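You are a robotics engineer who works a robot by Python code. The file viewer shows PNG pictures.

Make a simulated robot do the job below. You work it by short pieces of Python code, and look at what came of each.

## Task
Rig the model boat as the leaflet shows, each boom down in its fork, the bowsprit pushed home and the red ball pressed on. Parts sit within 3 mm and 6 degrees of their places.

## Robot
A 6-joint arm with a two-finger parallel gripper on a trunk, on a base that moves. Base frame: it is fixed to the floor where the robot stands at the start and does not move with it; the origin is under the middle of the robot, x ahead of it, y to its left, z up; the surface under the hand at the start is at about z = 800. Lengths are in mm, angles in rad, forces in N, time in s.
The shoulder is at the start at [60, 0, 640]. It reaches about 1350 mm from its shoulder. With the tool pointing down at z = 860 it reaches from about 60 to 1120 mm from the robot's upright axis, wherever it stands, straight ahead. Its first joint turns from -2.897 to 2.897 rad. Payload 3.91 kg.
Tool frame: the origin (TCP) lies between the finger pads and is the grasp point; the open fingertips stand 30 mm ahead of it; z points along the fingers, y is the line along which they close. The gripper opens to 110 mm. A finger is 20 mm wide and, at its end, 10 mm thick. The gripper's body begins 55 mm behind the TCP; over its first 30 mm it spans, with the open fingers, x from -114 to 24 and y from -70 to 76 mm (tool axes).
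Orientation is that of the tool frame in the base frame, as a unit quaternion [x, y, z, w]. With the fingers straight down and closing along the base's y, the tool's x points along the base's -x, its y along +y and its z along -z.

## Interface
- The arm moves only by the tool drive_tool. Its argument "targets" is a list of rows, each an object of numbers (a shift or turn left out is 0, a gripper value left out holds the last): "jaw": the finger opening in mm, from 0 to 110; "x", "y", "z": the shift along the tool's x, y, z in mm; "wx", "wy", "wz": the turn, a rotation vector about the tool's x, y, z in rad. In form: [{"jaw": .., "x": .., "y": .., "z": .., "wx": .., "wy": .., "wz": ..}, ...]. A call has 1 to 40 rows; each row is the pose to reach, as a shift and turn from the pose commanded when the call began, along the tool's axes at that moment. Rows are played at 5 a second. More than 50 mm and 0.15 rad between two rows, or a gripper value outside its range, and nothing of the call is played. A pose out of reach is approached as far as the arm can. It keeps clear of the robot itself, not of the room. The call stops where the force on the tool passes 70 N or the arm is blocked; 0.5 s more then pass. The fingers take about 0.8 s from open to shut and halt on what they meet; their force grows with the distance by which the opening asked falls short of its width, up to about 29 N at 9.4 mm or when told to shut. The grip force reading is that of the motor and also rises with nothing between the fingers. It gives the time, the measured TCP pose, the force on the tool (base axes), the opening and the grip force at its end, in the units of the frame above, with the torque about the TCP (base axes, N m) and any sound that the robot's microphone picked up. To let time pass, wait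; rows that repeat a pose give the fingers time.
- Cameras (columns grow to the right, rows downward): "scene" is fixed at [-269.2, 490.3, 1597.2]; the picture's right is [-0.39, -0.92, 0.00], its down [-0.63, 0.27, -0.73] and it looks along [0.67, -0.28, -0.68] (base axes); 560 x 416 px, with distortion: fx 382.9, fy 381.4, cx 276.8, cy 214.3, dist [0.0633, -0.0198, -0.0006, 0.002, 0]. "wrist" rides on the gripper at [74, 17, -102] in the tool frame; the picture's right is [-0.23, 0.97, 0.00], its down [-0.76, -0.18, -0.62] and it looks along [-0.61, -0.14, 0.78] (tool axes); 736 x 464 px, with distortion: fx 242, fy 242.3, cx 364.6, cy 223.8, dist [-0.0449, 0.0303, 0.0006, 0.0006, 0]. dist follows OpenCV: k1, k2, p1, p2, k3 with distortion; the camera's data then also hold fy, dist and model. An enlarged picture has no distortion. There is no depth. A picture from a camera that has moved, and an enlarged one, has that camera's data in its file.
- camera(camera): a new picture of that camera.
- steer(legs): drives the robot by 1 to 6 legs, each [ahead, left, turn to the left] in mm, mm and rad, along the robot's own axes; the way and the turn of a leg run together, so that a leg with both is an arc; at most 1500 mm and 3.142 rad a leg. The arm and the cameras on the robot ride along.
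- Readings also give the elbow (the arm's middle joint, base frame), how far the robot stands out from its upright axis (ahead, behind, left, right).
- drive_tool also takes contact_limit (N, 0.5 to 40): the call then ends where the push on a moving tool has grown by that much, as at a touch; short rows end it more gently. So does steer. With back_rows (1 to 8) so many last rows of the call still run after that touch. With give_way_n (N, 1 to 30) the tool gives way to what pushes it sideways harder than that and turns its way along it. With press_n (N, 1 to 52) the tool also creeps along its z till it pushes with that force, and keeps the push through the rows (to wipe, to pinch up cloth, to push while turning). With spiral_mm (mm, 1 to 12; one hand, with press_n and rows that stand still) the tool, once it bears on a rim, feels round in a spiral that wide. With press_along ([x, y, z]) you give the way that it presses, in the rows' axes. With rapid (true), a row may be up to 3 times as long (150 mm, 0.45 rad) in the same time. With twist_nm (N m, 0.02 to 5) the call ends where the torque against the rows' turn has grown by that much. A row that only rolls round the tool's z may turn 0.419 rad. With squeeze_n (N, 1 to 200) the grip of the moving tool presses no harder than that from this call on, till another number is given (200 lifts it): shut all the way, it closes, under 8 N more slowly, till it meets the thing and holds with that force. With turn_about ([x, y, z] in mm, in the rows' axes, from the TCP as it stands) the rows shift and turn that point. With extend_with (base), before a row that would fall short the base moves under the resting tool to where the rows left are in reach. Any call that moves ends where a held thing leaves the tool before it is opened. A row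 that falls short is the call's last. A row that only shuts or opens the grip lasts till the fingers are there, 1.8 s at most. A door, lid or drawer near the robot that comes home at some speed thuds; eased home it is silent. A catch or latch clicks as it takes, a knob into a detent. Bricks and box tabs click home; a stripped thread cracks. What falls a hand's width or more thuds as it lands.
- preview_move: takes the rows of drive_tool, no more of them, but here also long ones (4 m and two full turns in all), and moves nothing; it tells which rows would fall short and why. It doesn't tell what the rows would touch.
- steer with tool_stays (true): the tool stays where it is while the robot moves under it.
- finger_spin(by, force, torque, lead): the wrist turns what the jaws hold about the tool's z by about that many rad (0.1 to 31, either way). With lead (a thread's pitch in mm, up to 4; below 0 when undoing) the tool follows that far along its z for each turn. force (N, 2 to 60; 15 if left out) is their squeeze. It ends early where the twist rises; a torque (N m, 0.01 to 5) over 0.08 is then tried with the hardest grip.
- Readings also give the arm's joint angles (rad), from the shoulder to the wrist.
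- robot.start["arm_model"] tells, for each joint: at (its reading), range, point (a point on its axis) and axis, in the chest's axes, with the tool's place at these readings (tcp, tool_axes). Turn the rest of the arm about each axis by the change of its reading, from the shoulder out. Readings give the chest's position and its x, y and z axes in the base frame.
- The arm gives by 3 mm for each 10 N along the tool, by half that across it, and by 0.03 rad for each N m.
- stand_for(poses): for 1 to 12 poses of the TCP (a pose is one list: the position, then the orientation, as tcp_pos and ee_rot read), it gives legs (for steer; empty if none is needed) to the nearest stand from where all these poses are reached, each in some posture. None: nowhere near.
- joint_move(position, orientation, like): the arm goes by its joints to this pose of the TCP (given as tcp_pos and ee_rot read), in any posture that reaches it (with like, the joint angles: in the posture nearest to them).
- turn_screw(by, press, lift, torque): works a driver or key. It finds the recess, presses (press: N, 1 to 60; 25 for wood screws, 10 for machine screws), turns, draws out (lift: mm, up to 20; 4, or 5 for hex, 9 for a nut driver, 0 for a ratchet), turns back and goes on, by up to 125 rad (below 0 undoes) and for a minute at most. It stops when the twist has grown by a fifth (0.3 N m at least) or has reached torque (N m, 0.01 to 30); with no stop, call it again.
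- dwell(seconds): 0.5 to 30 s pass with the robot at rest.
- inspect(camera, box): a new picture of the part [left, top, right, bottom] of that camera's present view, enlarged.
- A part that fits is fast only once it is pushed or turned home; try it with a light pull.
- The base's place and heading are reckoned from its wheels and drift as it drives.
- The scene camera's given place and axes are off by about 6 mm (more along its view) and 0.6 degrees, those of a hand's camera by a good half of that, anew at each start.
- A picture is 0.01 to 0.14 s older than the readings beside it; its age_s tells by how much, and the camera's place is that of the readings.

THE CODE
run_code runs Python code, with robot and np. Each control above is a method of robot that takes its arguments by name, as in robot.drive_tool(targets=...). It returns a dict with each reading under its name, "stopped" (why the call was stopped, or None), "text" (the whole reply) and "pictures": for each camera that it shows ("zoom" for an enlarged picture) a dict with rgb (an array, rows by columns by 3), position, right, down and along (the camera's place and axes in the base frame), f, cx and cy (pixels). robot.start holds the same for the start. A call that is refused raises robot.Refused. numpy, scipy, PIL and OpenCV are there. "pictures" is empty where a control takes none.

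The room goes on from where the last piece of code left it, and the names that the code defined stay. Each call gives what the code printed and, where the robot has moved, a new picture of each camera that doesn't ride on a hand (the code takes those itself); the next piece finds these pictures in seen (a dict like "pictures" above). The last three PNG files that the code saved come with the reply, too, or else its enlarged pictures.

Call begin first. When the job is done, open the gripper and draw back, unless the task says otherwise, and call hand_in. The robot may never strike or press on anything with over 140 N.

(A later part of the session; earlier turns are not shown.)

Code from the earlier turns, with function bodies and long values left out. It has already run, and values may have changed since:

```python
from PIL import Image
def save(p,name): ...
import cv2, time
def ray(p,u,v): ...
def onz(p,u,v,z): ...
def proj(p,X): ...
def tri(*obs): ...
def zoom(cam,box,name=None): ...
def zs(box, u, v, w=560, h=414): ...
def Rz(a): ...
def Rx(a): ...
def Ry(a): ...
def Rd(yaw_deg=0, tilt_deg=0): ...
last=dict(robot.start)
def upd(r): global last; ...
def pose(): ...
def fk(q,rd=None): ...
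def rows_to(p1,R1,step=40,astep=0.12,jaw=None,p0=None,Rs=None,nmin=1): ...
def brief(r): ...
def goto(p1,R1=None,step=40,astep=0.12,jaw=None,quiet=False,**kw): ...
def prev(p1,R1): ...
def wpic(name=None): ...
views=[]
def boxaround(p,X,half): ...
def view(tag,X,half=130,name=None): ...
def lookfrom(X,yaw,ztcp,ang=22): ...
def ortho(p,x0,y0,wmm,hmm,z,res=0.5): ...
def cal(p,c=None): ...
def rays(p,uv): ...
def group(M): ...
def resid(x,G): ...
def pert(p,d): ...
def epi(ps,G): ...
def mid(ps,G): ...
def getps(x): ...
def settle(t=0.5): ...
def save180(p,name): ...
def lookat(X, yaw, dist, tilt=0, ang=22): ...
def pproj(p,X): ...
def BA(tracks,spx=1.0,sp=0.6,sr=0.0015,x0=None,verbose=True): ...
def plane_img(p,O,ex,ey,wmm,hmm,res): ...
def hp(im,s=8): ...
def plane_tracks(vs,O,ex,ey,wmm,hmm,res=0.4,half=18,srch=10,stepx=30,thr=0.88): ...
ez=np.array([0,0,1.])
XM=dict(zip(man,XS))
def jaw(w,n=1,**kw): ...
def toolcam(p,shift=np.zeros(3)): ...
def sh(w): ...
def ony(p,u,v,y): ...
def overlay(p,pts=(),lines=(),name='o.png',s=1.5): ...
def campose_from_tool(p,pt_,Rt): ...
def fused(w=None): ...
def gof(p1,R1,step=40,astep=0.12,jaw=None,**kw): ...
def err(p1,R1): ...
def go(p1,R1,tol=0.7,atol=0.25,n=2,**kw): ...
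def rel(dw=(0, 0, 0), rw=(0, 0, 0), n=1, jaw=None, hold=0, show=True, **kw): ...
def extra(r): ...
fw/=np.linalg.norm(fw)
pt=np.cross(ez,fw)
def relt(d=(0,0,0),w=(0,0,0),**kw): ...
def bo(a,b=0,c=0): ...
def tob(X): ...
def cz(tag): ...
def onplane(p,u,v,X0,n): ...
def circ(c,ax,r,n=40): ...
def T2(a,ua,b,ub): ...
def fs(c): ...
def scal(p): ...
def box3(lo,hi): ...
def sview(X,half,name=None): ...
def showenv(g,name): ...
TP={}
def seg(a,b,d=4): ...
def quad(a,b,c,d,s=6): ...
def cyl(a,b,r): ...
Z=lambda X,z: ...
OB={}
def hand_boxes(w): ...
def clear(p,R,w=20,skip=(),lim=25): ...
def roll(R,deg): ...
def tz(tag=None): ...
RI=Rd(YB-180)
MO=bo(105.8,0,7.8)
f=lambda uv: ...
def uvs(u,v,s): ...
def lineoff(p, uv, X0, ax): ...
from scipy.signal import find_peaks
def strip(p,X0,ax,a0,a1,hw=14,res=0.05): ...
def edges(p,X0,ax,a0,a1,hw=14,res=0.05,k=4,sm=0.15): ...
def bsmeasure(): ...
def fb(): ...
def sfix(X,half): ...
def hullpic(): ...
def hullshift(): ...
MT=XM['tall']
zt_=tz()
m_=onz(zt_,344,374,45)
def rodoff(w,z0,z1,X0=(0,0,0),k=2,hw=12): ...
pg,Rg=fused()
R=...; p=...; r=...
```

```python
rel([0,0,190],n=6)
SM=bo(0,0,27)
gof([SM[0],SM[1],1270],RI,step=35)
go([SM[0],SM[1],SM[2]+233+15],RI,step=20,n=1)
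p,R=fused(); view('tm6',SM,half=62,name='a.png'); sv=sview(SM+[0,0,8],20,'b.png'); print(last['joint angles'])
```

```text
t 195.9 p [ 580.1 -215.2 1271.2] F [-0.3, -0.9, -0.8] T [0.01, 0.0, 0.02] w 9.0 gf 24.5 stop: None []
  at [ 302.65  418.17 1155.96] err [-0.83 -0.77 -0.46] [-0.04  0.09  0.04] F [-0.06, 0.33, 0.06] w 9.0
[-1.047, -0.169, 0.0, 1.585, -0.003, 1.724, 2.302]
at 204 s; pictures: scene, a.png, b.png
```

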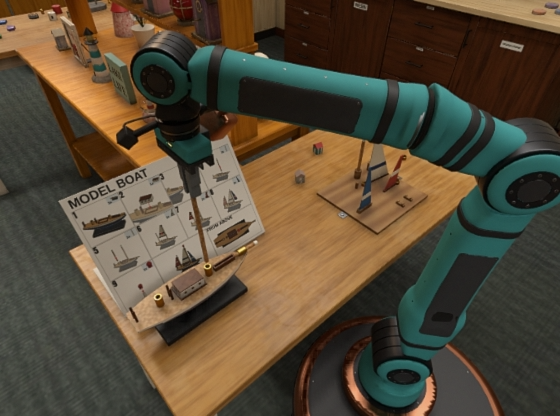

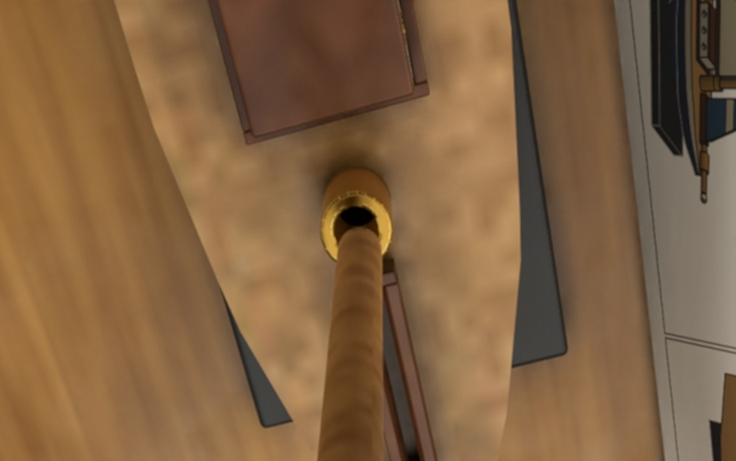

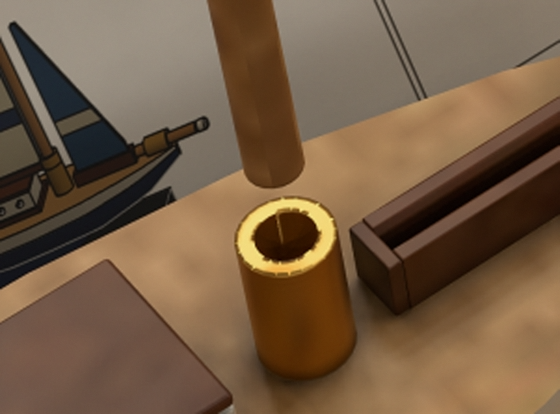

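```python
def pairc(p,X0,ax,a0,a1,wid,hw=14,sm=0.25,tolw=0.9,res=0.05):
    im,m,n=strip(p,X0,ax,a0,a1,hw,res)
    pr=cv2.GaussianBlur(im.astype(np.float32).mean(1)[:,None,:],(1,0),sigmaX=0.1,sigmaY=sm/res)[:,0]
    g=np.linalg.norm(np.gradient(pr,axis=0),axis=1)/res; pk,_=find_peaks(g); best=None
    for i in pk:
        for j in pk:
            w=(j-i)*res
            if abs(w-wid)<tolw:
                s=np.sqrt(g[i]*g[j])
                if best is None or s>best[0]: best=(s,(i+j)/2*res-hw,w)
    return best[1],best[2],n
def pegmeasure(X0,gap,wid=10,wids=16.8,name='a.png'):
    view('peg',X0,half=62); cams=[cal(views[-1]['z']),sview(X0+[0,0,10],20)]
    N=[];D=[];ims=[]
    for c,lo in zip(cams,(25,6)):
        a,wa,n=pairc(c,X0,ez,gap+lo,gap+lo+20,wid); b,wb,n=pairc(c,X0,ez,-5,0,wids)
        print('  rod %.2f (w %.1f) socket %.2f (w %.1f)'%(a,wa,b,wb),'n',n@fw,n@pt); N.append(n[:2]); D.append(b-a)
        im=strip(c,X0,ez,-25,gap+50,res=0.1)[0].copy()
        for o,col in [(a-wa/2,(0,255,255)),(a+wa/2,(0,255,255)),(b-wb/2,(0,255,0)),(b+wb/2,(0,255,0))]: im[int(round((o+14)/0.1)),::8]=col
        ims.append(im)
    Image.fromarray(np.vstack(ims)).save(name)
    d=np.r_[np.linalg.solve(np.array(N),np.array(D)),0]; print('  move needed',d,'boat',round(d@fw,2),round(d@pt,2)); return d
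d=pegmeasure(SM,15)
print('foot z',onplane(sv,273,164,SM,pt), 'top',onplane(sv,286,236,SM,pt))
```

```text
rod 0.93 (w 10.2) socket 0.18 (w 16.1) n 0.28024454416603733 0.9599286408192904
  rod 0.30 (w 9.8) socket -0.88 (w 17.7) n -0.9034101448383921 0.4287774599988617
  move needed [-0.71 -1.09  0.  ] boat 0.82 -1.02
foot z [301.72 417.7  927.04] top [301.66 417.87 908.8 ]
at 204 s; pictures: a.png
```

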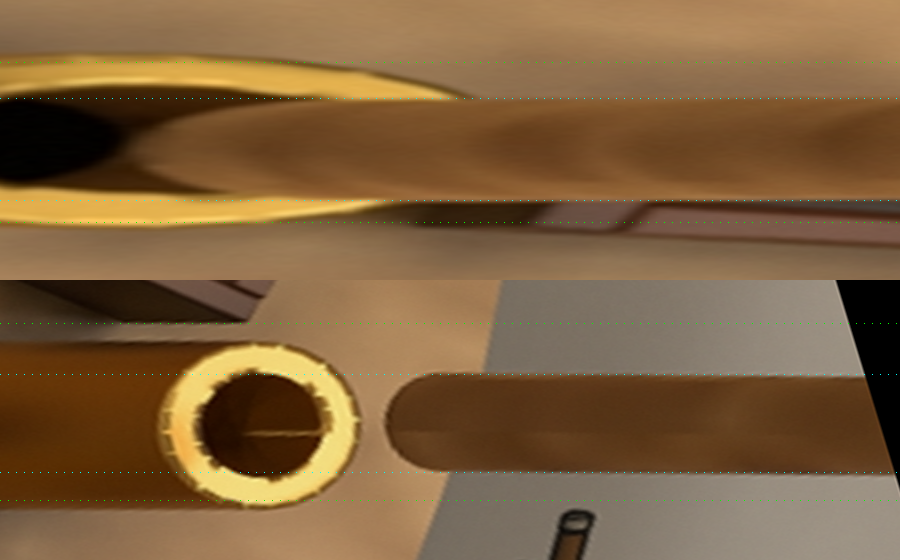

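```python
def pegstrips(X0,gap,name='a.png',lo=-35,hi=45,marks=(-8.5,-5,0,5,8.5)):
    view('peg',X0,half=62); cams=[cal(views[-1]['z']),sview(X0+[0,0,10],20)]; ims=[]
    for c,(l,h) in zip(cams,((25,45),(6,20))):
        a,wa,n=pairc(c,X0,ez,gap+l,gap+h,10)
        print('  rod %.2f (w %.1f)'%(a,wa),'n %.2f %.2f'%(n@fw,n@pt),'edges',edges(c,X0,ez,-14,-5,k=5,sm=.2)[0])
        im=strip(c,X0,ez,lo,hi,res=0.08)[0].copy()
        for o in marks: im[int(round((o+a+14)/0.08)),::8]=(0,255,255)
        ims.append(im)
    Image.fromarray(np.vstack(ims)).save(name); return cams
rel(fw*-0.75+pt*-0.75+ez*-13.5,n=4,contact_limit=2); settle()
cams=pegstrips(SM,5)
```

```text
t 205.6 p [ 300.2  417.7 1142.7] F [-1.5, 0.4, 0.3] T [-0.03, 0.0, -0.02] w 9.0 gf 24.0 stop: None []
  rod 1.50 (w 10.1) n 0.29 0.96 edges [(-6.05, 68), (-4.8, 69), (-3.85, 136), (6.05, 154), (9.05, 172)]
  rod 1.62 (w 9.9) n -0.90 0.43 edges [(-9.7, 211), (-7.95, 215), (-7.2, 38), (-5.2, 45), (8.9, 156)]
at 206 s; pictures: scene, a.png
```

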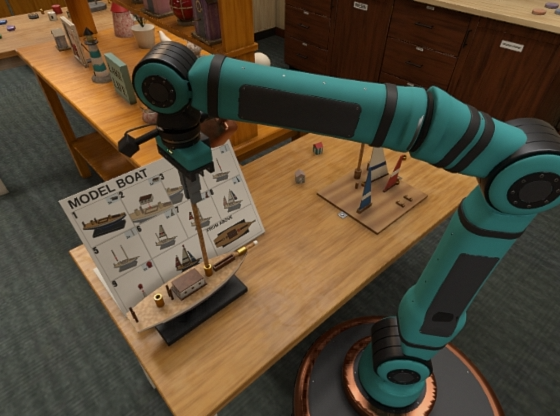

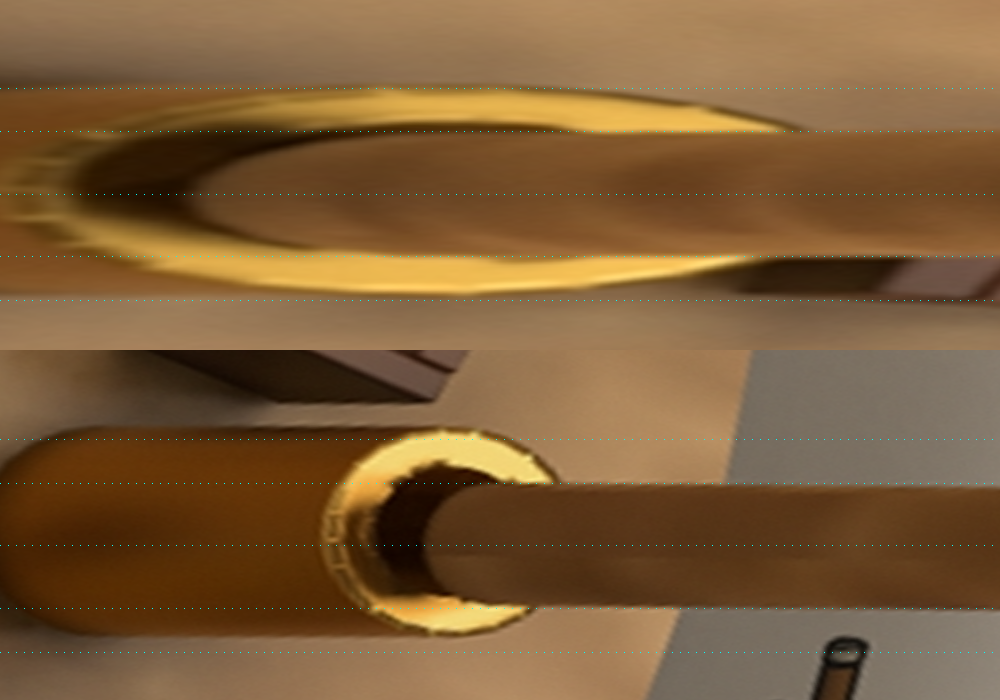

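```python
rel(fw*0.85+pt*-0.6+ez*-1.5,n=2,contact_limit=2); settle()
cams=pegstrips(SM,4)
```

```text
t 206.9 p [ 300.7  416.6 1141.1] F [0.5, 0.2, -0.7] T [0.0, 0.0, 0.02] w 9.0 gf 23.9 stop: None []
  rod 0.90 (w 9.9) n 0.28 0.96 edges [(-7.5, 64), (-5.75, 55), (-4.8, 117), (5.45, 221), (8.7, 185)]
  rod -0.15 (w 9.8) n -0.90 0.43 edges [(-9.7, 212), (-7.95, 217), (-7.2, 38), (-5.25, 39), (8.9, 156)]
at 207 s; pictures: scene, a.png
```

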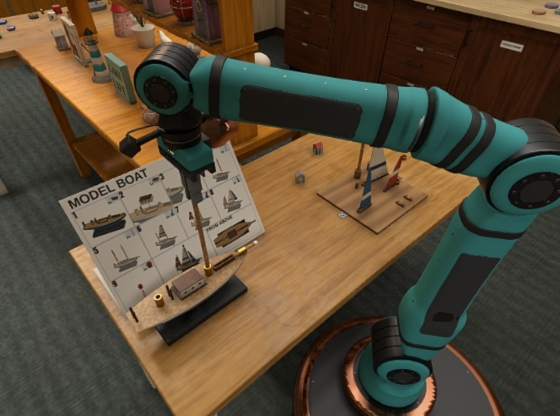

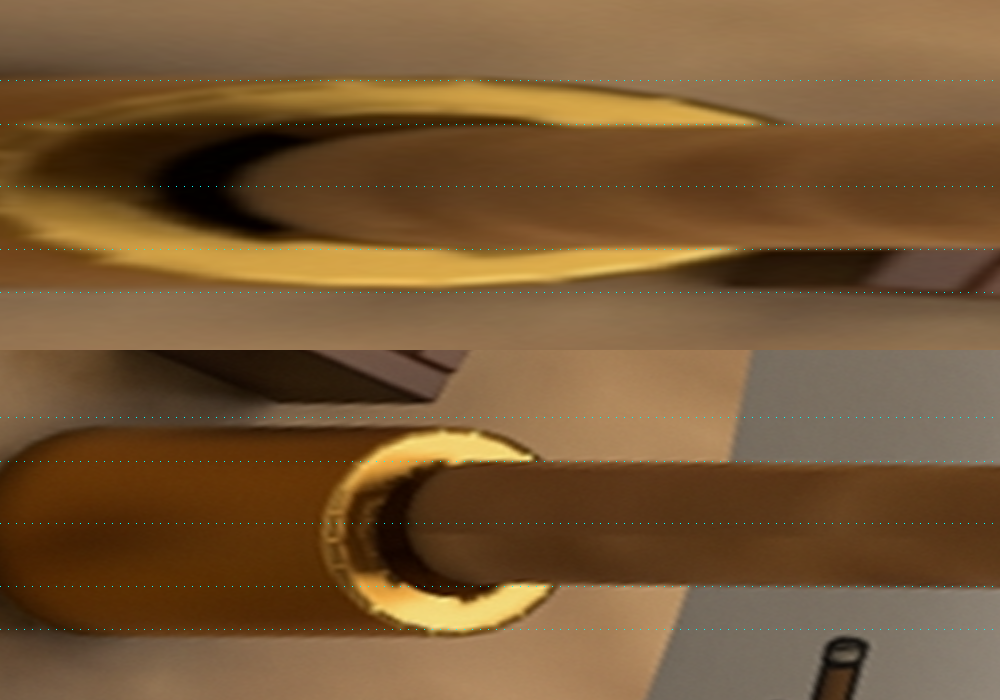

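```python
rel(fw*-0.5+pt*-0.1,n=1)
r=rel(ez*-12,n=10,contact_limit=3); settle(); print(fb(),last['wrist_torque'],tob(fused()[0]))
if not r['stopped']:
    r=rel(ez*-24,n=16,contact_limit=4); extra(r); settle(); print(fb(),last['wrist_torque'],tob(fused()[0]))
sview(SM+[0,0,8],25,'b.png'); hullshift()
```

```text
t 207.6 p [ 300.7  416.8 1141.1] F [-0.8, 0.4, -0.6] T [0.01, 0.0, 0.02] w 9.0 gf 24.3 stop: None []
  t 210.0 p [ 301.1  417.9 1128.2] F [-0.5, -0.2, 0.2] T [-0.04, 0.09, 0.0] w 9.0 gf 24.2 stop: None []
[-0.27  0.04 -0.21] [-0.02, 0.06, -0.02] [ -0.37   0.12 247.91]
  t 213.5 p [ 301.7  418.  1112.4] F [0.6, -0.3, 1.7] T [0.03, 0.03, 0.0] w 9.0 gf 24.3 stop: stopped in row 13: the force on the tool changed by as much as was asked; the commanded pose now lies on the row's line, as far along as the tool got []
   >> ["stopped in row 13: the force on the tool changed by as much as was asked; the commanded pose now lies on the row's line, as far along as the tool got"]
[-0.18  0.26  1.16] [0.22, 0.05, 0.02] [  0.77   0.72 231.93]
  hull shift px [-1  0] 0.989
at 214 s; pictures: scene, b.png
```

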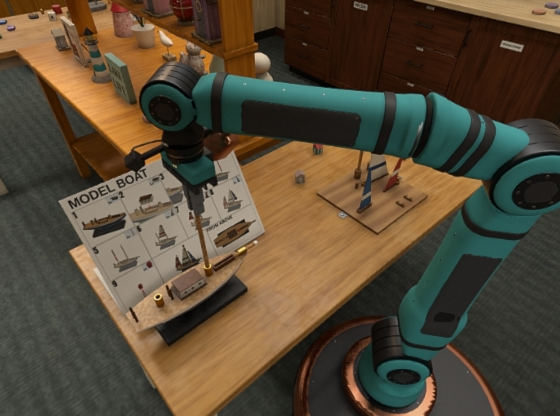

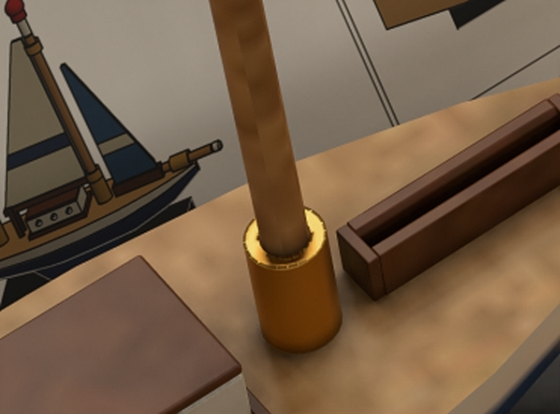

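```python
r=rel(ez*-5,n=6,contact_limit=9); settle(); print(fb(),last['wrist_torque'],tob(fused()[0]))
view('tm7',pose()[0],half=70,name='a.png')
```

```text
t 215.9 p [ 300.8  417.8 1112.5] F [-0.5, 0.5, 1.3] T [-0.02, -0.04, 0.03] w 9.0 gf 24.1 stop: stopped in row 6: the force on the tool changed by as much as was asked; the commanded pose now lies on the row's line, as far along as the tool got []
[0.28 0.   1.46] [0.0, -0.01, 0.04] [ -0.48  -0.21 231.86]
at 216 s; pictures: scene, a.png
```

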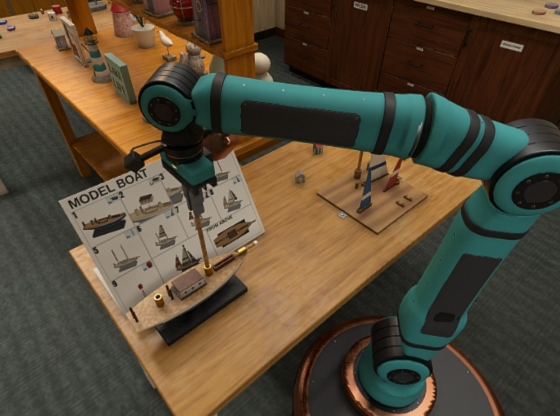

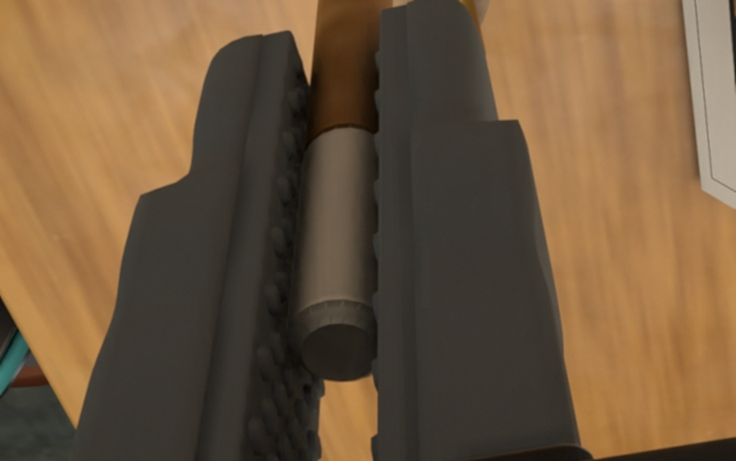

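```python
jaw(24,2); rel([0,0,85],n=6); settle()
p,R=fused(); view('tm8',bo(0,0,200),half=70,name='a.png')
OB['tall']=cyl(bo(0,0,0),bo(0,0,249),5)
R9=Rd(90); MS=XM['short']
print(clear(Z(MS,966),R9,22,skip=('short',)), clear(Z(XM['miz'],1039),R9,22,skip=('short',),lim=40))
gof([400,150,1220],Rd(10),step=35,jaw=22)
gof([MS[0],MS[1],1150],R9)
go(Z(MS,1040),R9,n=1)
view('sm1',MS-[0,0,20],half=62,name='b.png'); p,R=fused(); print(R.T@(MS-p))
```

```text
t 219.1 p [ 300.3  417.2 1196.7] F [-0.4, 0.3, 0.5] T [0.03, -0.02, 0.0] w 24.2 gf 0.0 stop: None []
([('mainsail', 'finger+', 9.7), ('mainsail', 'body', 22.5)], np.float64(936.0)) ([('tall', 'cam', 33.2)], np.float64(1009.0))
  at [ 558.25 -149.29 1042.18] err [ 0.5  -0.56 -2.18] [-0.36 -0.29 -0.44] F [0.16, 0.12, 0.38] w 22.3
[ 0.98 -0.83 65.78]
at 229 s; pictures: scene, a.png, b.png
```

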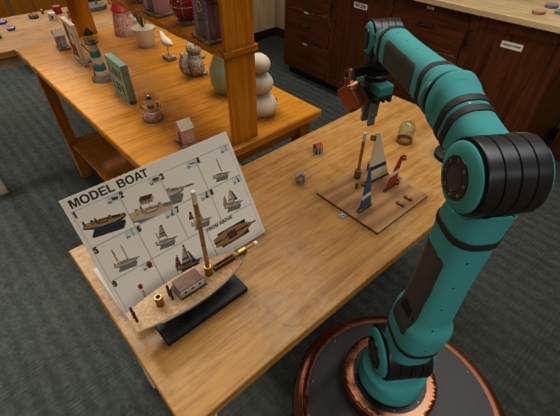

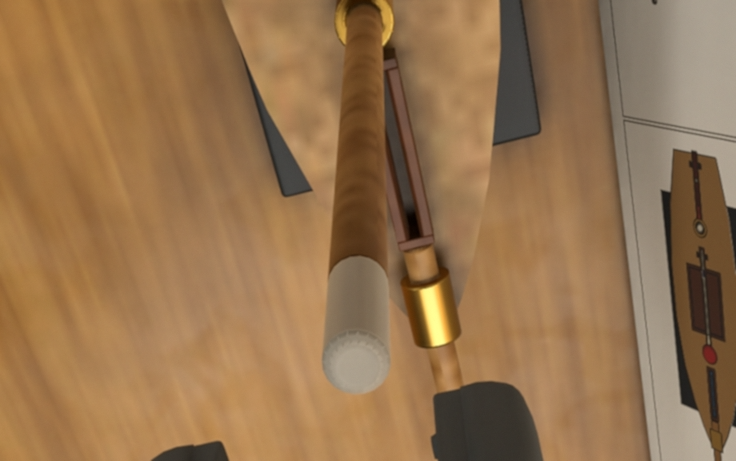

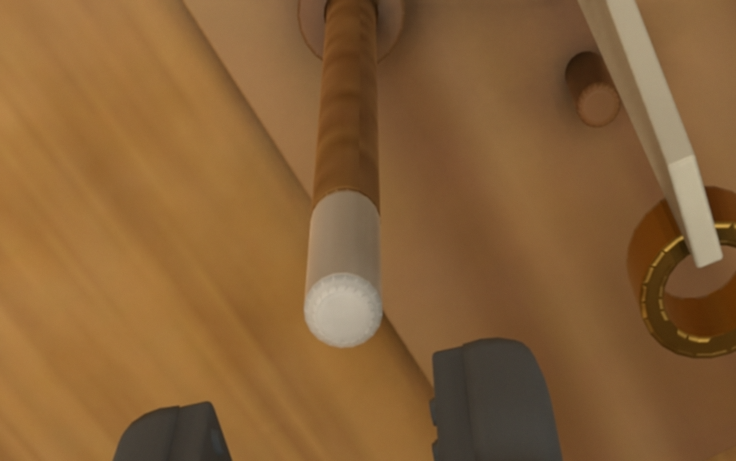

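```python
m_=onz(tz(),343,312,65.8); print(m_)
p,R=fused(); tgt=Z(p+R@m_,1010)
go(tgt,R9,n=1,step=10)
view('sm2',MS-[0,0,20],half=62); print(rodoff(tz(),50,75,k=3))
e,a=err(tgt,R9)
rel([e[0],e[1],-45],n=8,contact_limit=2); settle(); p,R=fused(); print(R.T@(MS-p),err(p,R9)[1])
view('sm3',p+R@[0,0,15],half=80,name='a.png'); print(rodoff(tz(),35,60,k=3))
```

```text
[ 0.08 -0.4  65.8 ]
  at [ 557.1  -148.93 1009.94] err [ 1.21 -0.03  0.06] [-0.18  0.09  0.14] F [0.28, -0.15, -0.14] w 22.3
([(-10.55, 32), (-3.9, 62), (6.2, 37)], array([ 0.28, -0.96,  0.  ]))
  t 234.3 p [ 557.1 -149.3  965.2] F [-0.2, 0.1, 0.0] T [0.02, -0.01, 0.02] w 22.3 gf 0.1 stop: None []
[  0.86  -1.52 -10.85] [-0.2   0.07  0.11]
([(-10.5, 58), (-4.75, 132), (5.2, 88)], array([ 0.28, -0.96,  0.  ]))
at 235 s; pictures: scene, a.png
```

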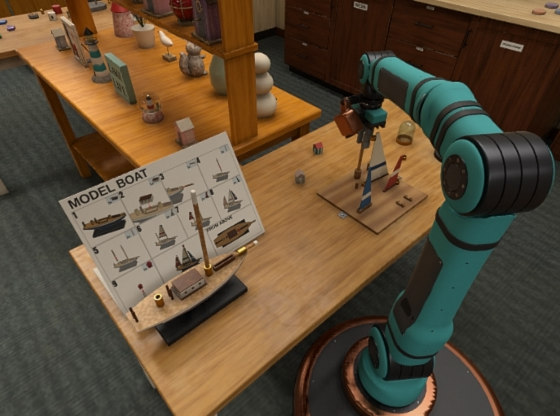

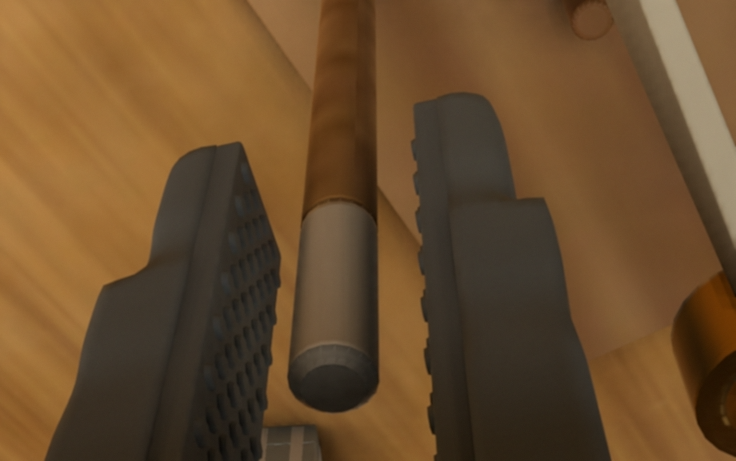

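```python
r=jaw(0,1,squeeze_n=25); settle(); brief(last); print(last['mean force']); pg,Rg=fused(); print(pg); LS=pg[2]-807.5
assert 6<last['grip_width']<12
r=rel([0,0,40],n=8,contact_limit=8); assert not r['stopped']
rel([0,0,200],n=6)
SZ=Z(XM['miz'],907.5)
pw=bo(150,-140,0); pw2=bo(-124,-140,0)
gof(Z(pw,1215),R9,step=35)
gof(Z(pw2,1215),R9,step=35)
gof(Z(SZ,1170),R9,step=30)
go(Z(SZ,907.5+LS+15),R9,step=20,n=1)
cams=pegstrips(SZ,15); save(views[-1]['z'],'b.png')
```

```text
t 236.1 p [ 557.3 -149.3  965.1] F [-1.2, 0.0, 0.0] T [-0.04, 0.0, 0.01] w 9.0 gf 24.2 stop: None []
[-0.21, 0.3, 0.01]
[ 557.45 -148.97  965.41]
  t 238.1 p [ 557.6 -149.1 1006.3] F [0.4, 0.4, -1.1] T [0.02, -0.04, 0.01] w 9.0 gf 24.0 stop: None []
  t 239.8 p [ 554.8 -146.8 1205. ] F [-0.4, -0.2, -0.5] T [-0.01, 0.02, -0.03] w 9.0 gf 24.7 stop: None []
  at [ 262.01  536.15 1081.08] err [ 1.04 -0.84 -0.66] [-0.05 -0.02  0.13] F [0.12, 0.16, 0.03] w 9.0
  rod 0.00 (w 9.9) n -0.56 -0.83 edges [(-8.85, 164), (-8.15, 181), (-5.7, 73), (4.25, 148), (5.1, 100)]
  rod 0.60 (w 9.9) n -0.97 0.23 edges [(-8.15, 205), (-5.7, 52), (-0.8, 47), (4.9, 49), (8.75, 187)]
at 250 s; pictures: scene, a.png, b.png
```

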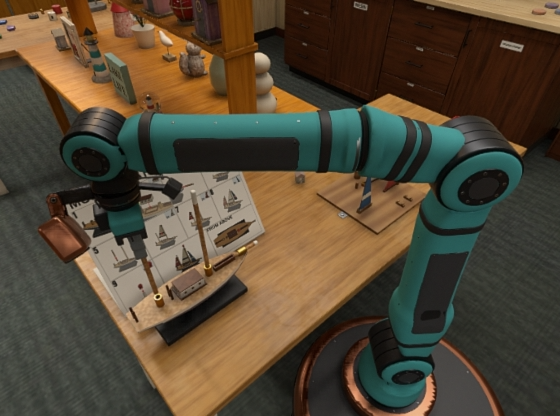

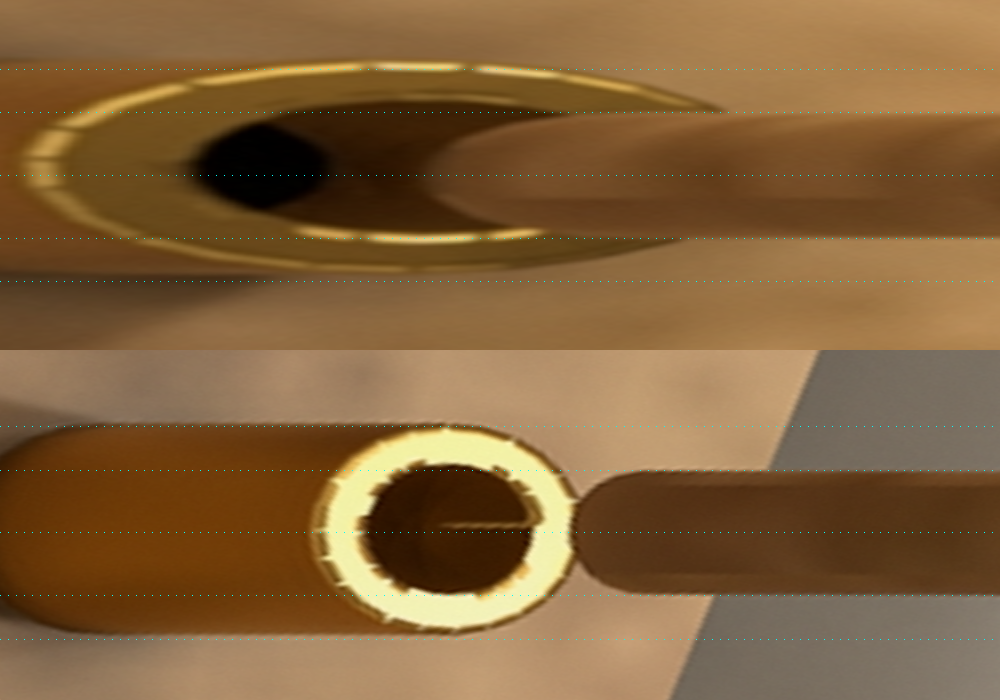

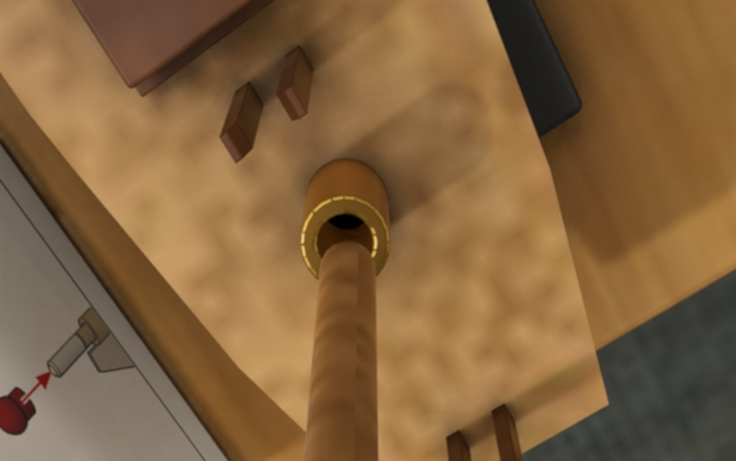

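```python
rel(fw*0.42+pt*0.48+ez*-12,n=4,contact_limit=2); settle()
cams=pegstrips(SZ,4)
```

```text
t 251.7 p [ 264.9  534.5 1069.2] F [-0.1, 0.2, 0.0] T [0.02, 0.02, 0.0] w 9.0 gf 24.5 stop: None []
  rod -3.32 (w 10.1) n -0.53 -0.85 edges [(-9.45, 176), (-8.75, 216), (0.3, 42), (4.1, 36), (6.3, 61)]
  rod -1.22 (w 9.9) n -0.97 0.23 edges [(-8.15, 206), (-5.8, 41), (1.6, 82), (4.9, 45), (8.75, 187)]
at 252 s; pictures: scene, a.png
```

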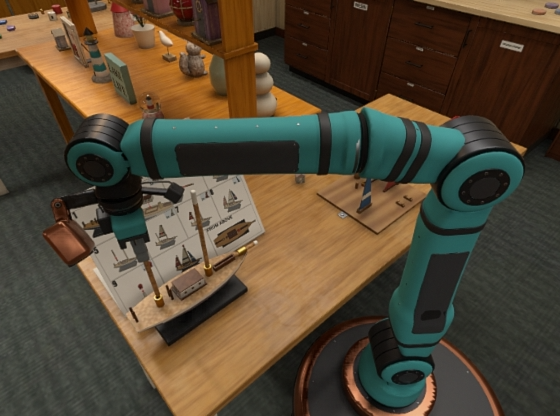

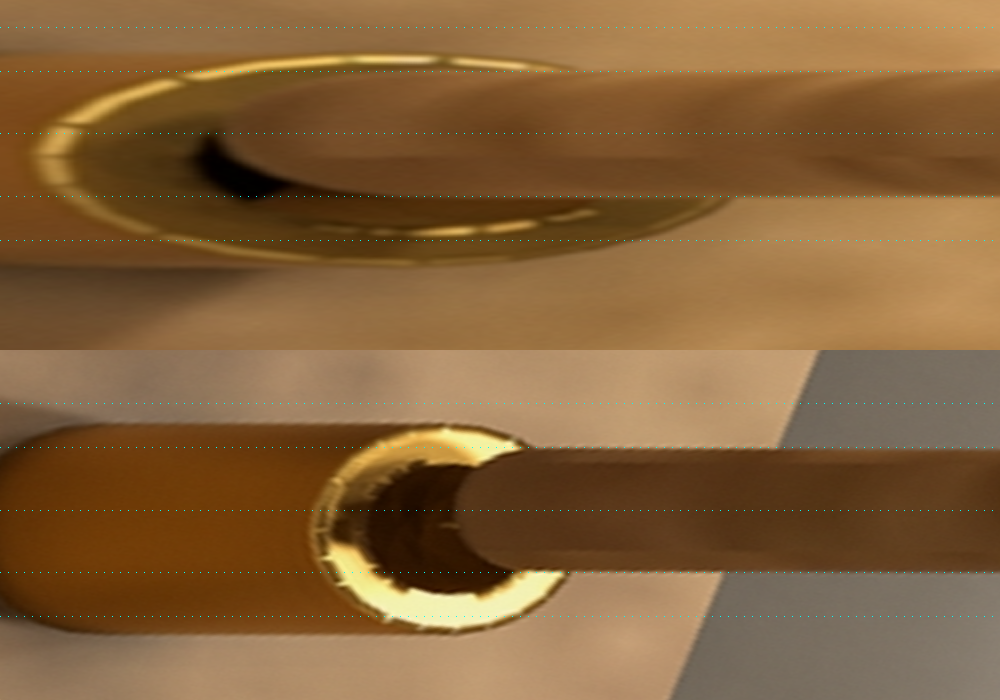

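```python
def pegauto(X0,gap,ssock):
    cams=pegstrips(X0,gap); N=[];D=[]
    for k,(c,(l,h)) in enumerate(zip(cams,((25,45),(6,20)))):
        a,wa,n=pairc(c,X0,ez,gap+l,gap+h,10)
        b,wb,_=pairc(c,X0,ez,-10,2,16.9,tolw=0.6,sm=0.15) if k==0 else (ssock,17,0)
        N.append(n[:2]);D.append(b-a)
    d=np.r_[np.linalg.solve(np.array(N),np.array(D)),0]; print('  D',np.array(D),'need',round(d@fw,2),round(d@pt,2)); return d
rel(fw*-1.7+pt*-1.2,n=2); settle()
d=pegauto(SZ,4,0.3)
```

```text
t 252.9 p [ 261.6  535.3 1070.6] F [0.3, -0.5, 0.5] T [0.03, 0.01, 0.0] w 9.0 gf 24.3 stop: None []
  rod 0.55 (w 10.0) n -0.57 -0.82 edges [(-8.15, 202), (-7.5, 237), (-5.05, 64), (8.2, 93), (9.0, 56)]
  rod 0.35 (w 9.9) n -0.97 0.23 edges [(-8.15, 205), (-3.3, 46), (3.85, 101), (4.95, 45), (8.75, 188)]
  D [-0.47 -0.05] need 0.16 0.47
at 253 s; pictures: scene, a.png
```

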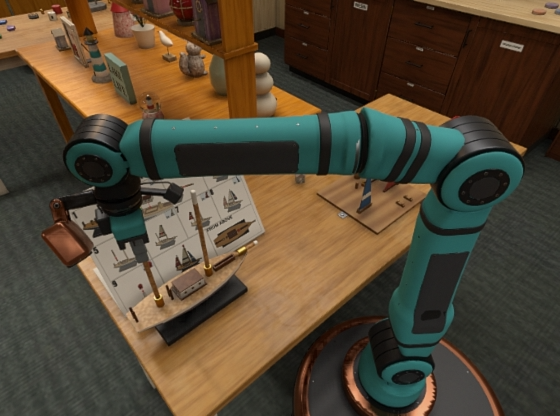

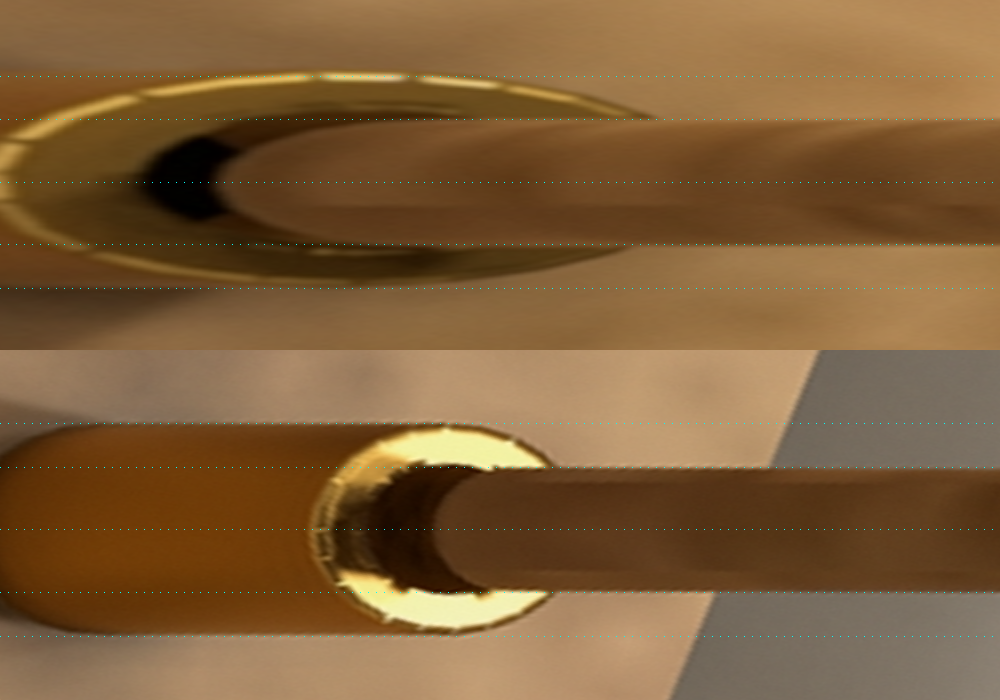

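```python
r=rel(ez*-3.5,n=3,contact_limit=2); settle()
d=pegauto(SZ,2,0.3)
if np.linalg.norm(d)>0.7:
    rel(d*0.6,n=1); settle(); d=pegauto(SZ,2,0.3)
if np.linalg.norm(d)<1.0:
    r=rel(ez*-10,n=10,contact_limit=3); settle(); print(fb(),last['wrist_torque'],tob(fused()[0]),LS)
```

```text
t 254.4 p [ 263.   535.  1065.5] F [-0.2, -0.6, 0.1] T [0.01, 0.02, 0.02] w 9.0 gf 24.3 stop: None []
  rod -0.38 (w 9.8) n -0.56 -0.83 edges [(-9.25, 36), (-8.65, 136), (-7.85, 115), (-5.8, 39), (6.4, 63)]
  rod 0.10 (w 9.9) n -0.97 0.23 edges [(-8.15, 205), (-3.45, 41), (3.65, 92), (4.95, 45), (8.75, 187)]
  D [-0.17  0.2 ] need -0.13 0.3
  t 257.2 p [ 262.6  536.4 1053.9] F [1.6, 0.3, 0.8] T [0.0, -0.25, -0.01] w 9.0 gf 24.0 stop: None []
[0.56 1.73 0.05] [0.04, -0.23, -0.01] [-125.09   -0.62  174.17] 157.91215344385228
at 258 s; pictures: scene, a.png
```

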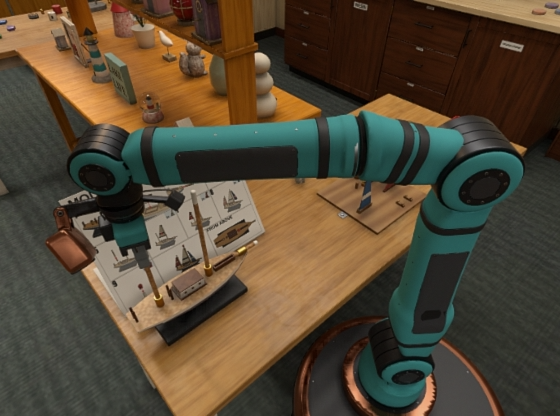

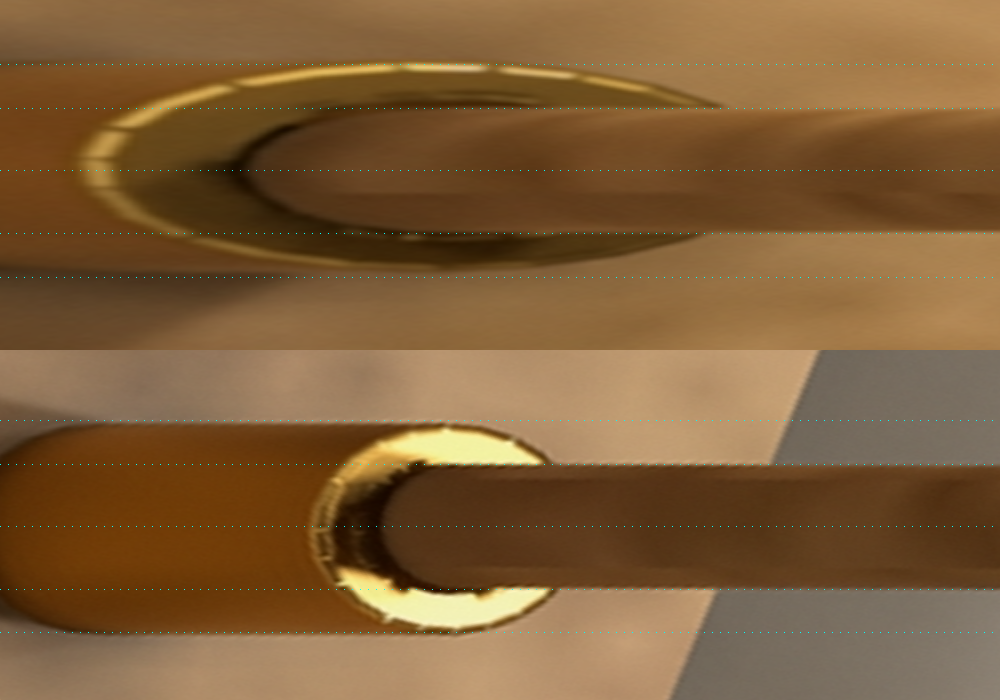

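```python
rel(fw*0.4+pt*0.9,n=1); settle(); print(fb())
r=rel(ez*-22,n=16,contact_limit=8); extra(r); settle(); print(fb(),last['wrist_torque'],tob(fused()[0]),LS)
sview(SZ+[0,0,8],25,'b.png'); hullshift()
if abs(tob(fused()[0])[2]-LS)<2:
    jaw(24,2); rel([0,0,70],n=6); settle(); view('sm8',Z(SZ,1000),half=80,name='a.png')
```

```text
t 258.0 p [ 262.5  536.2 1053.8] F [0.7, 1.0, 0.8] T [0.13, -0.14, -0.01] w 9.0 gf 24.3 stop: None []
[-0.46  1.01  0.23]
  t 262.4 p [ 262.   536.1 1037.1] F [0.6, -1.0, 1.6] T [-0.02, -0.09, -0.01] w 9.0 gf 24.4 stop: stopped in row 16: the force on the tool changed by as much as was asked; the commanded pose now lies on the row's line, as far along as the tool got []
   >> ["stopped in row 16: the force on the tool changed by as much as was asked; the commanded pose now lies on the row's line, as far along as the tool got"]
[0.3  0.53 1.08] [-0.01, -0.12, -0.01] [-125.44   -0.12  156.75] 157.91215344385228
  hull shift px [0 1] 0.793
  t 265.4 p [ 262.   535.4 1107. ] F [-0.1, -0.3, -0.4] T [-0.02, 0.03, -0.01] w 24.0 gf 0.0 stop: None []
at 266 s; pictures: scene, b.png, a.png
```

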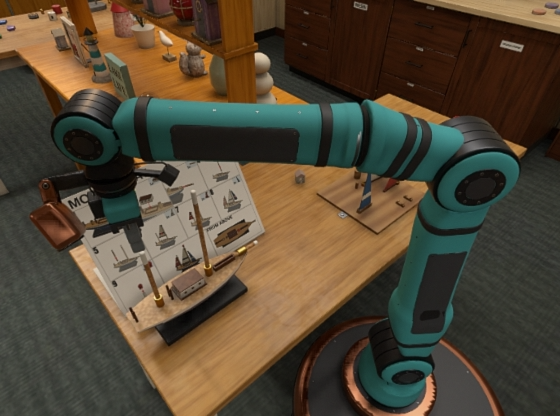

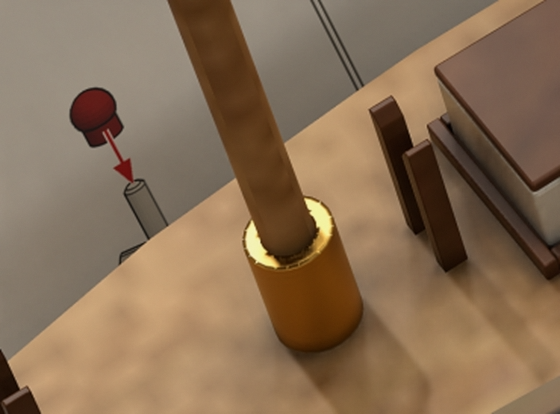

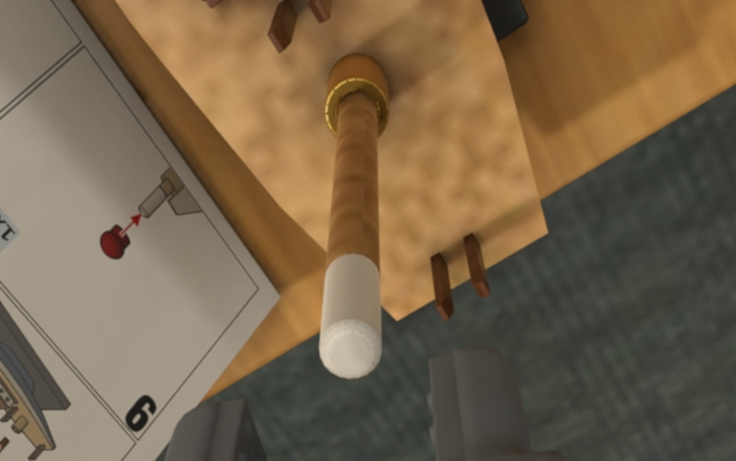

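```python
OB['short']=cyl(Z(XM['miz'],880),Z(XM['miz'],1050),5)
rel([0,0,110],n=4)
gof(Z(bo(150,-120),1215),R9,step=35)
st=sview(bo(0,0,240),16,'a.png'); ss=sview(Z(XM['miz'],1040),16,'b.png')
sd=TP['mainBoom']-TP['mainLow']; sd[2]=0; sd/=np.linalg.norm(sd); YS=np.degrees(np.arctan2(sd[1],sd[0])); print(YS)
RM=Rd(YS); GM=TP['mainTop']+sd*22.5
OBs=OB.pop('mainsail'); print(clear(Z(GM,988),RM,24))
gof([480,-60,1170],Rd(0))
gof(Z(GM,1120),RM)
go(Z(GM,1050),RM,n=2,step=15)
view('ms1',Z(GM,930),half=100,name='c.png')
```

```text
t 267.2 p [ 260.4  536.2 1219.5] F [0.5, -0.2, 0.2] T [0.0, 0.01, -0.02] w 24.0 gf 0.1 stop: None []
-80.07140758437282
([], np.float64(958.0))
  at [ 518.76 -170.55 1049.16] err [-0.58  0.33  0.84] [-0.01 -0.39  0.26] F [0.26, 0.28, 0.18] w 24.0
at 281 s; pictures: scene, a.png, b.png, c.png
```

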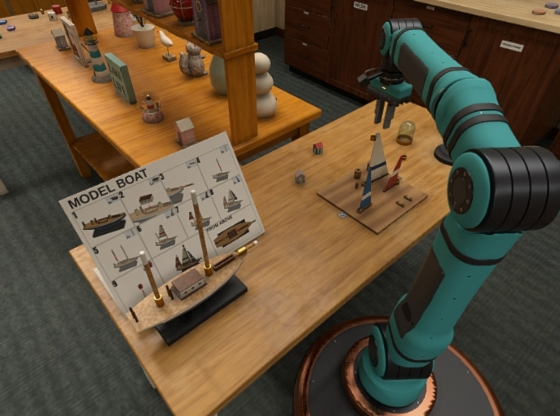

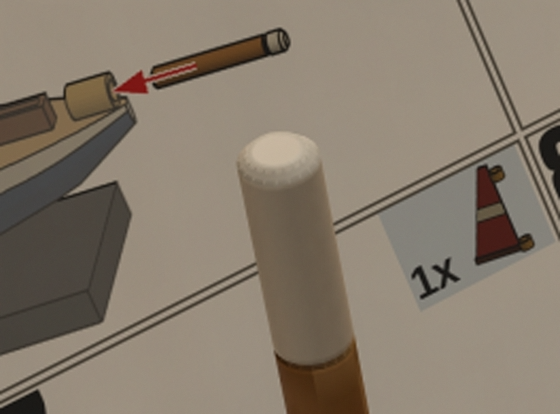

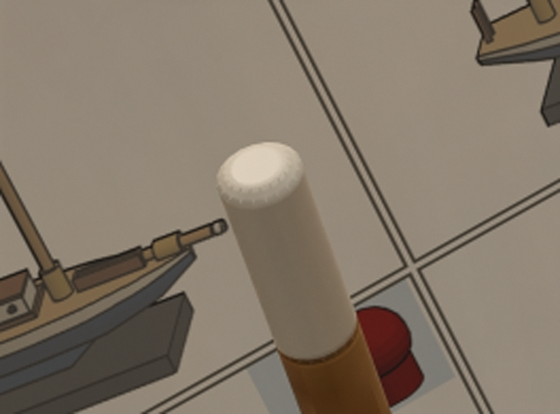

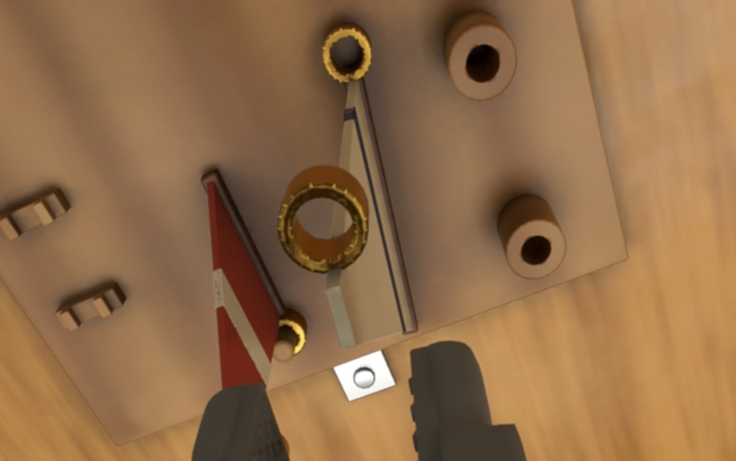

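```python
TM,e=tri((st,278,151),(cz('tm8'),356,364)); print('tall top',TM,tob(TM),e)
SMT,e=tri((ss,258,165),(cz('sm8'),351,352)); print('short top',SMT,tob(SMT),e)
p,R=fused(); w=tz(); zt0=p[2]
print('top ring',onz(w,323,227,zt0-987),[onz(w,*uv,zt0-987) for uv in [(277,227),(369,227),(291,227),(355,227)]])
print('low ring',onz(w,347,54,zt0-817.3),[onz(w,*uv,zt0-817.3) for uv in [(322,54),(372,54),(330,54),(364,54)]])
print('peak',[onz(w,*uv,zt0-998.3) for uv in [(326,289),(340,286),(341,347),(355,344)]])
print('boom end',[onz(w,*uv,zt0-812) for uv in [(401,334),(417,331)]])
sview(Z(GM,900),50,'a.png');
```

```text
tall top [ 303.26  417.26 1129.21] [  0.58   1.32 248.71] [0.09, 0.09]
short top [ 262.52  535.22 1050.34] [-124.2    -0.53  169.84] [0.25, 0.25]
top ring [22.12  0.17 62.16] [array([24.11, -8.25, 62.16]), array([20.12,  8.6 , 62.16]), array([23.5 , -5.68, 62.16]), array([20.73,  6.03, 62.16])]
low ring [ 22.42   1.6  231.86] [array([ 24.38,  -6.68, 231.86]), array([ 20.46,   9.87, 231.86]), array([ 23.75,  -4.03, 231.86]), array([ 21.09,   7.22, 231.86])]
peak [array([14.7 , -0.8 , 50.86]), array([14.66,  1.84, 50.86]), array([ 2.88, -1.02, 50.86]), array([ 2.87,  1.74, 50.86])]
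boom end [array([-84.49,  -2.25, 237.16]), array([-84.72,   4.57, 237.16])]
at 281 s; pictures: a.png
```

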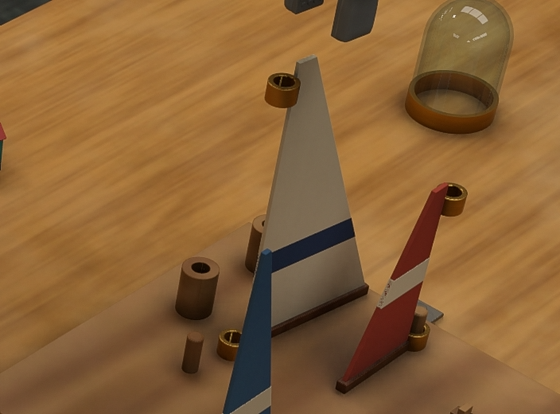

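```python
rel([0,0,-30],rw=[0,-0.35,0.1],n=4,contact_limit=1.5); settle()
def sailmeas(name='a.png'):
    p,R=fused(); view('ms',p+R@[15,0,70],half=100,name=name); print('p',p,'tilt err',err(p,RM)[1],'ring by pose',R.T@(TP['mainTop']-p)); return p,R
p,R=sailmeas()
r=rel([0,0,988-p[2]],n=8,contact_limit=1.5); settle(); p,R=sailmeas('b.png')
```

```text
t 282.7 p [ 517.9 -172.2 1020.2] F [0.1, -0.5, -0.6] T [0.0, -0.05, -0.02] w 24.0 gf 0.0 stop: None []
p [ 518.1  -171.73 1019.96] tilt err [ 0.21 -0.02 -0.25] ring by pose [24.09  0.46 32.94]
  t 285.2 p [ 518.2 -171.7  986.6] F [-1.3, 0.7, -0.6] T [-0.01, -0.03, 0.0] w 24.0 gf 0.1 stop: None []
p [ 518.94 -170.81  986.81] tilt err [ 0.17  0.01 -0.2 ] ring by pose [23.22 -0.57 -0.18]
at 286 s; pictures: scene, a.png, b.png
```

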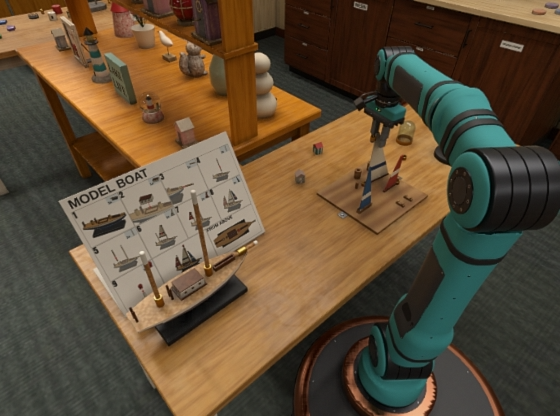

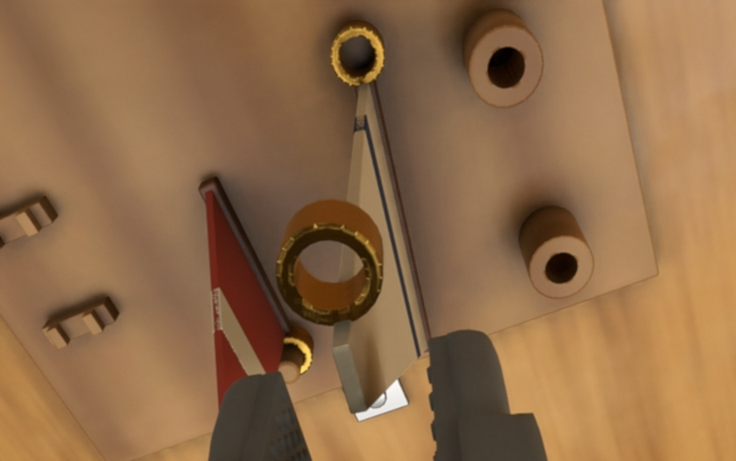

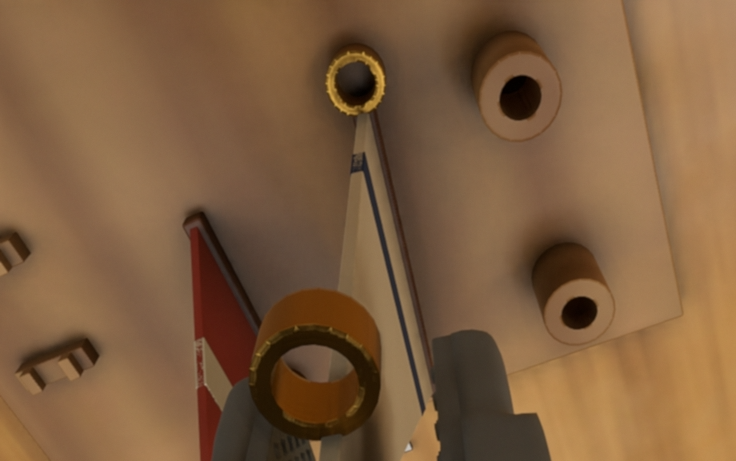

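```python
w=tz(); a=onz(w,315,382,p[2]-987); b=onz(w,356,84,p[2]-817.3); print(a,b)
if abs(a[1])>0.4: relt([0,a[1],0]); settle()
r=jaw(0,1,squeeze_n=200); extra(r); settle(); brief(last); print(last['mean force']); pg,Rg=fused(); print(pg)
p,R=sailmeas('a.png')
r=rel([0,0,25],n=5,contact_limit=5); settle(); print(last['mean force'])
p,R=sailmeas('b.png'); sview(Z(GM,920),50,'c.png');
```

```text
[21.85 -1.4  -0.19] [ 23.04  -0.84 169.51]
  t 286.4 p [ 517.5 -172.1  985.2] F [-0.4, -0.3, -0.3] T [-0.01, 0.03, 0.0] w 24.0 gf 0.2 stop: None []
   >> ['mean force: [0.03, -0.34, -0.04]']
  t 287.9 p [ 517.5 -172.2  985.1] F [0.2, 0.2, -0.5] T [0.02, -0.01, -0.03] w 2.2 gf 29.5 stop: None []
[-0.03, 0.04, -0.17]
[ 518.03 -171.75  985.81]
p [ 518.03 -171.75  985.81] tilt err [ 0.1  -0.11 -0.23] ring by pose [23.98  0.5  -1.16]
  t 289.4 p [ 516.6 -173.2 1012.6] F [0.8, -0.2, -0.1] T [0.02, 0.01, -0.05] w 2.2 gf 29.0 stop: None []
[-0.03, 0.15, -0.15]
p [ 517.26 -172.21 1012.26] tilt err [ 0.11 -0.04 -0.33] ring by pose [24.34  1.41 25.29]
at 290 s; pictures: scene, a.png, b.png, c.png
```

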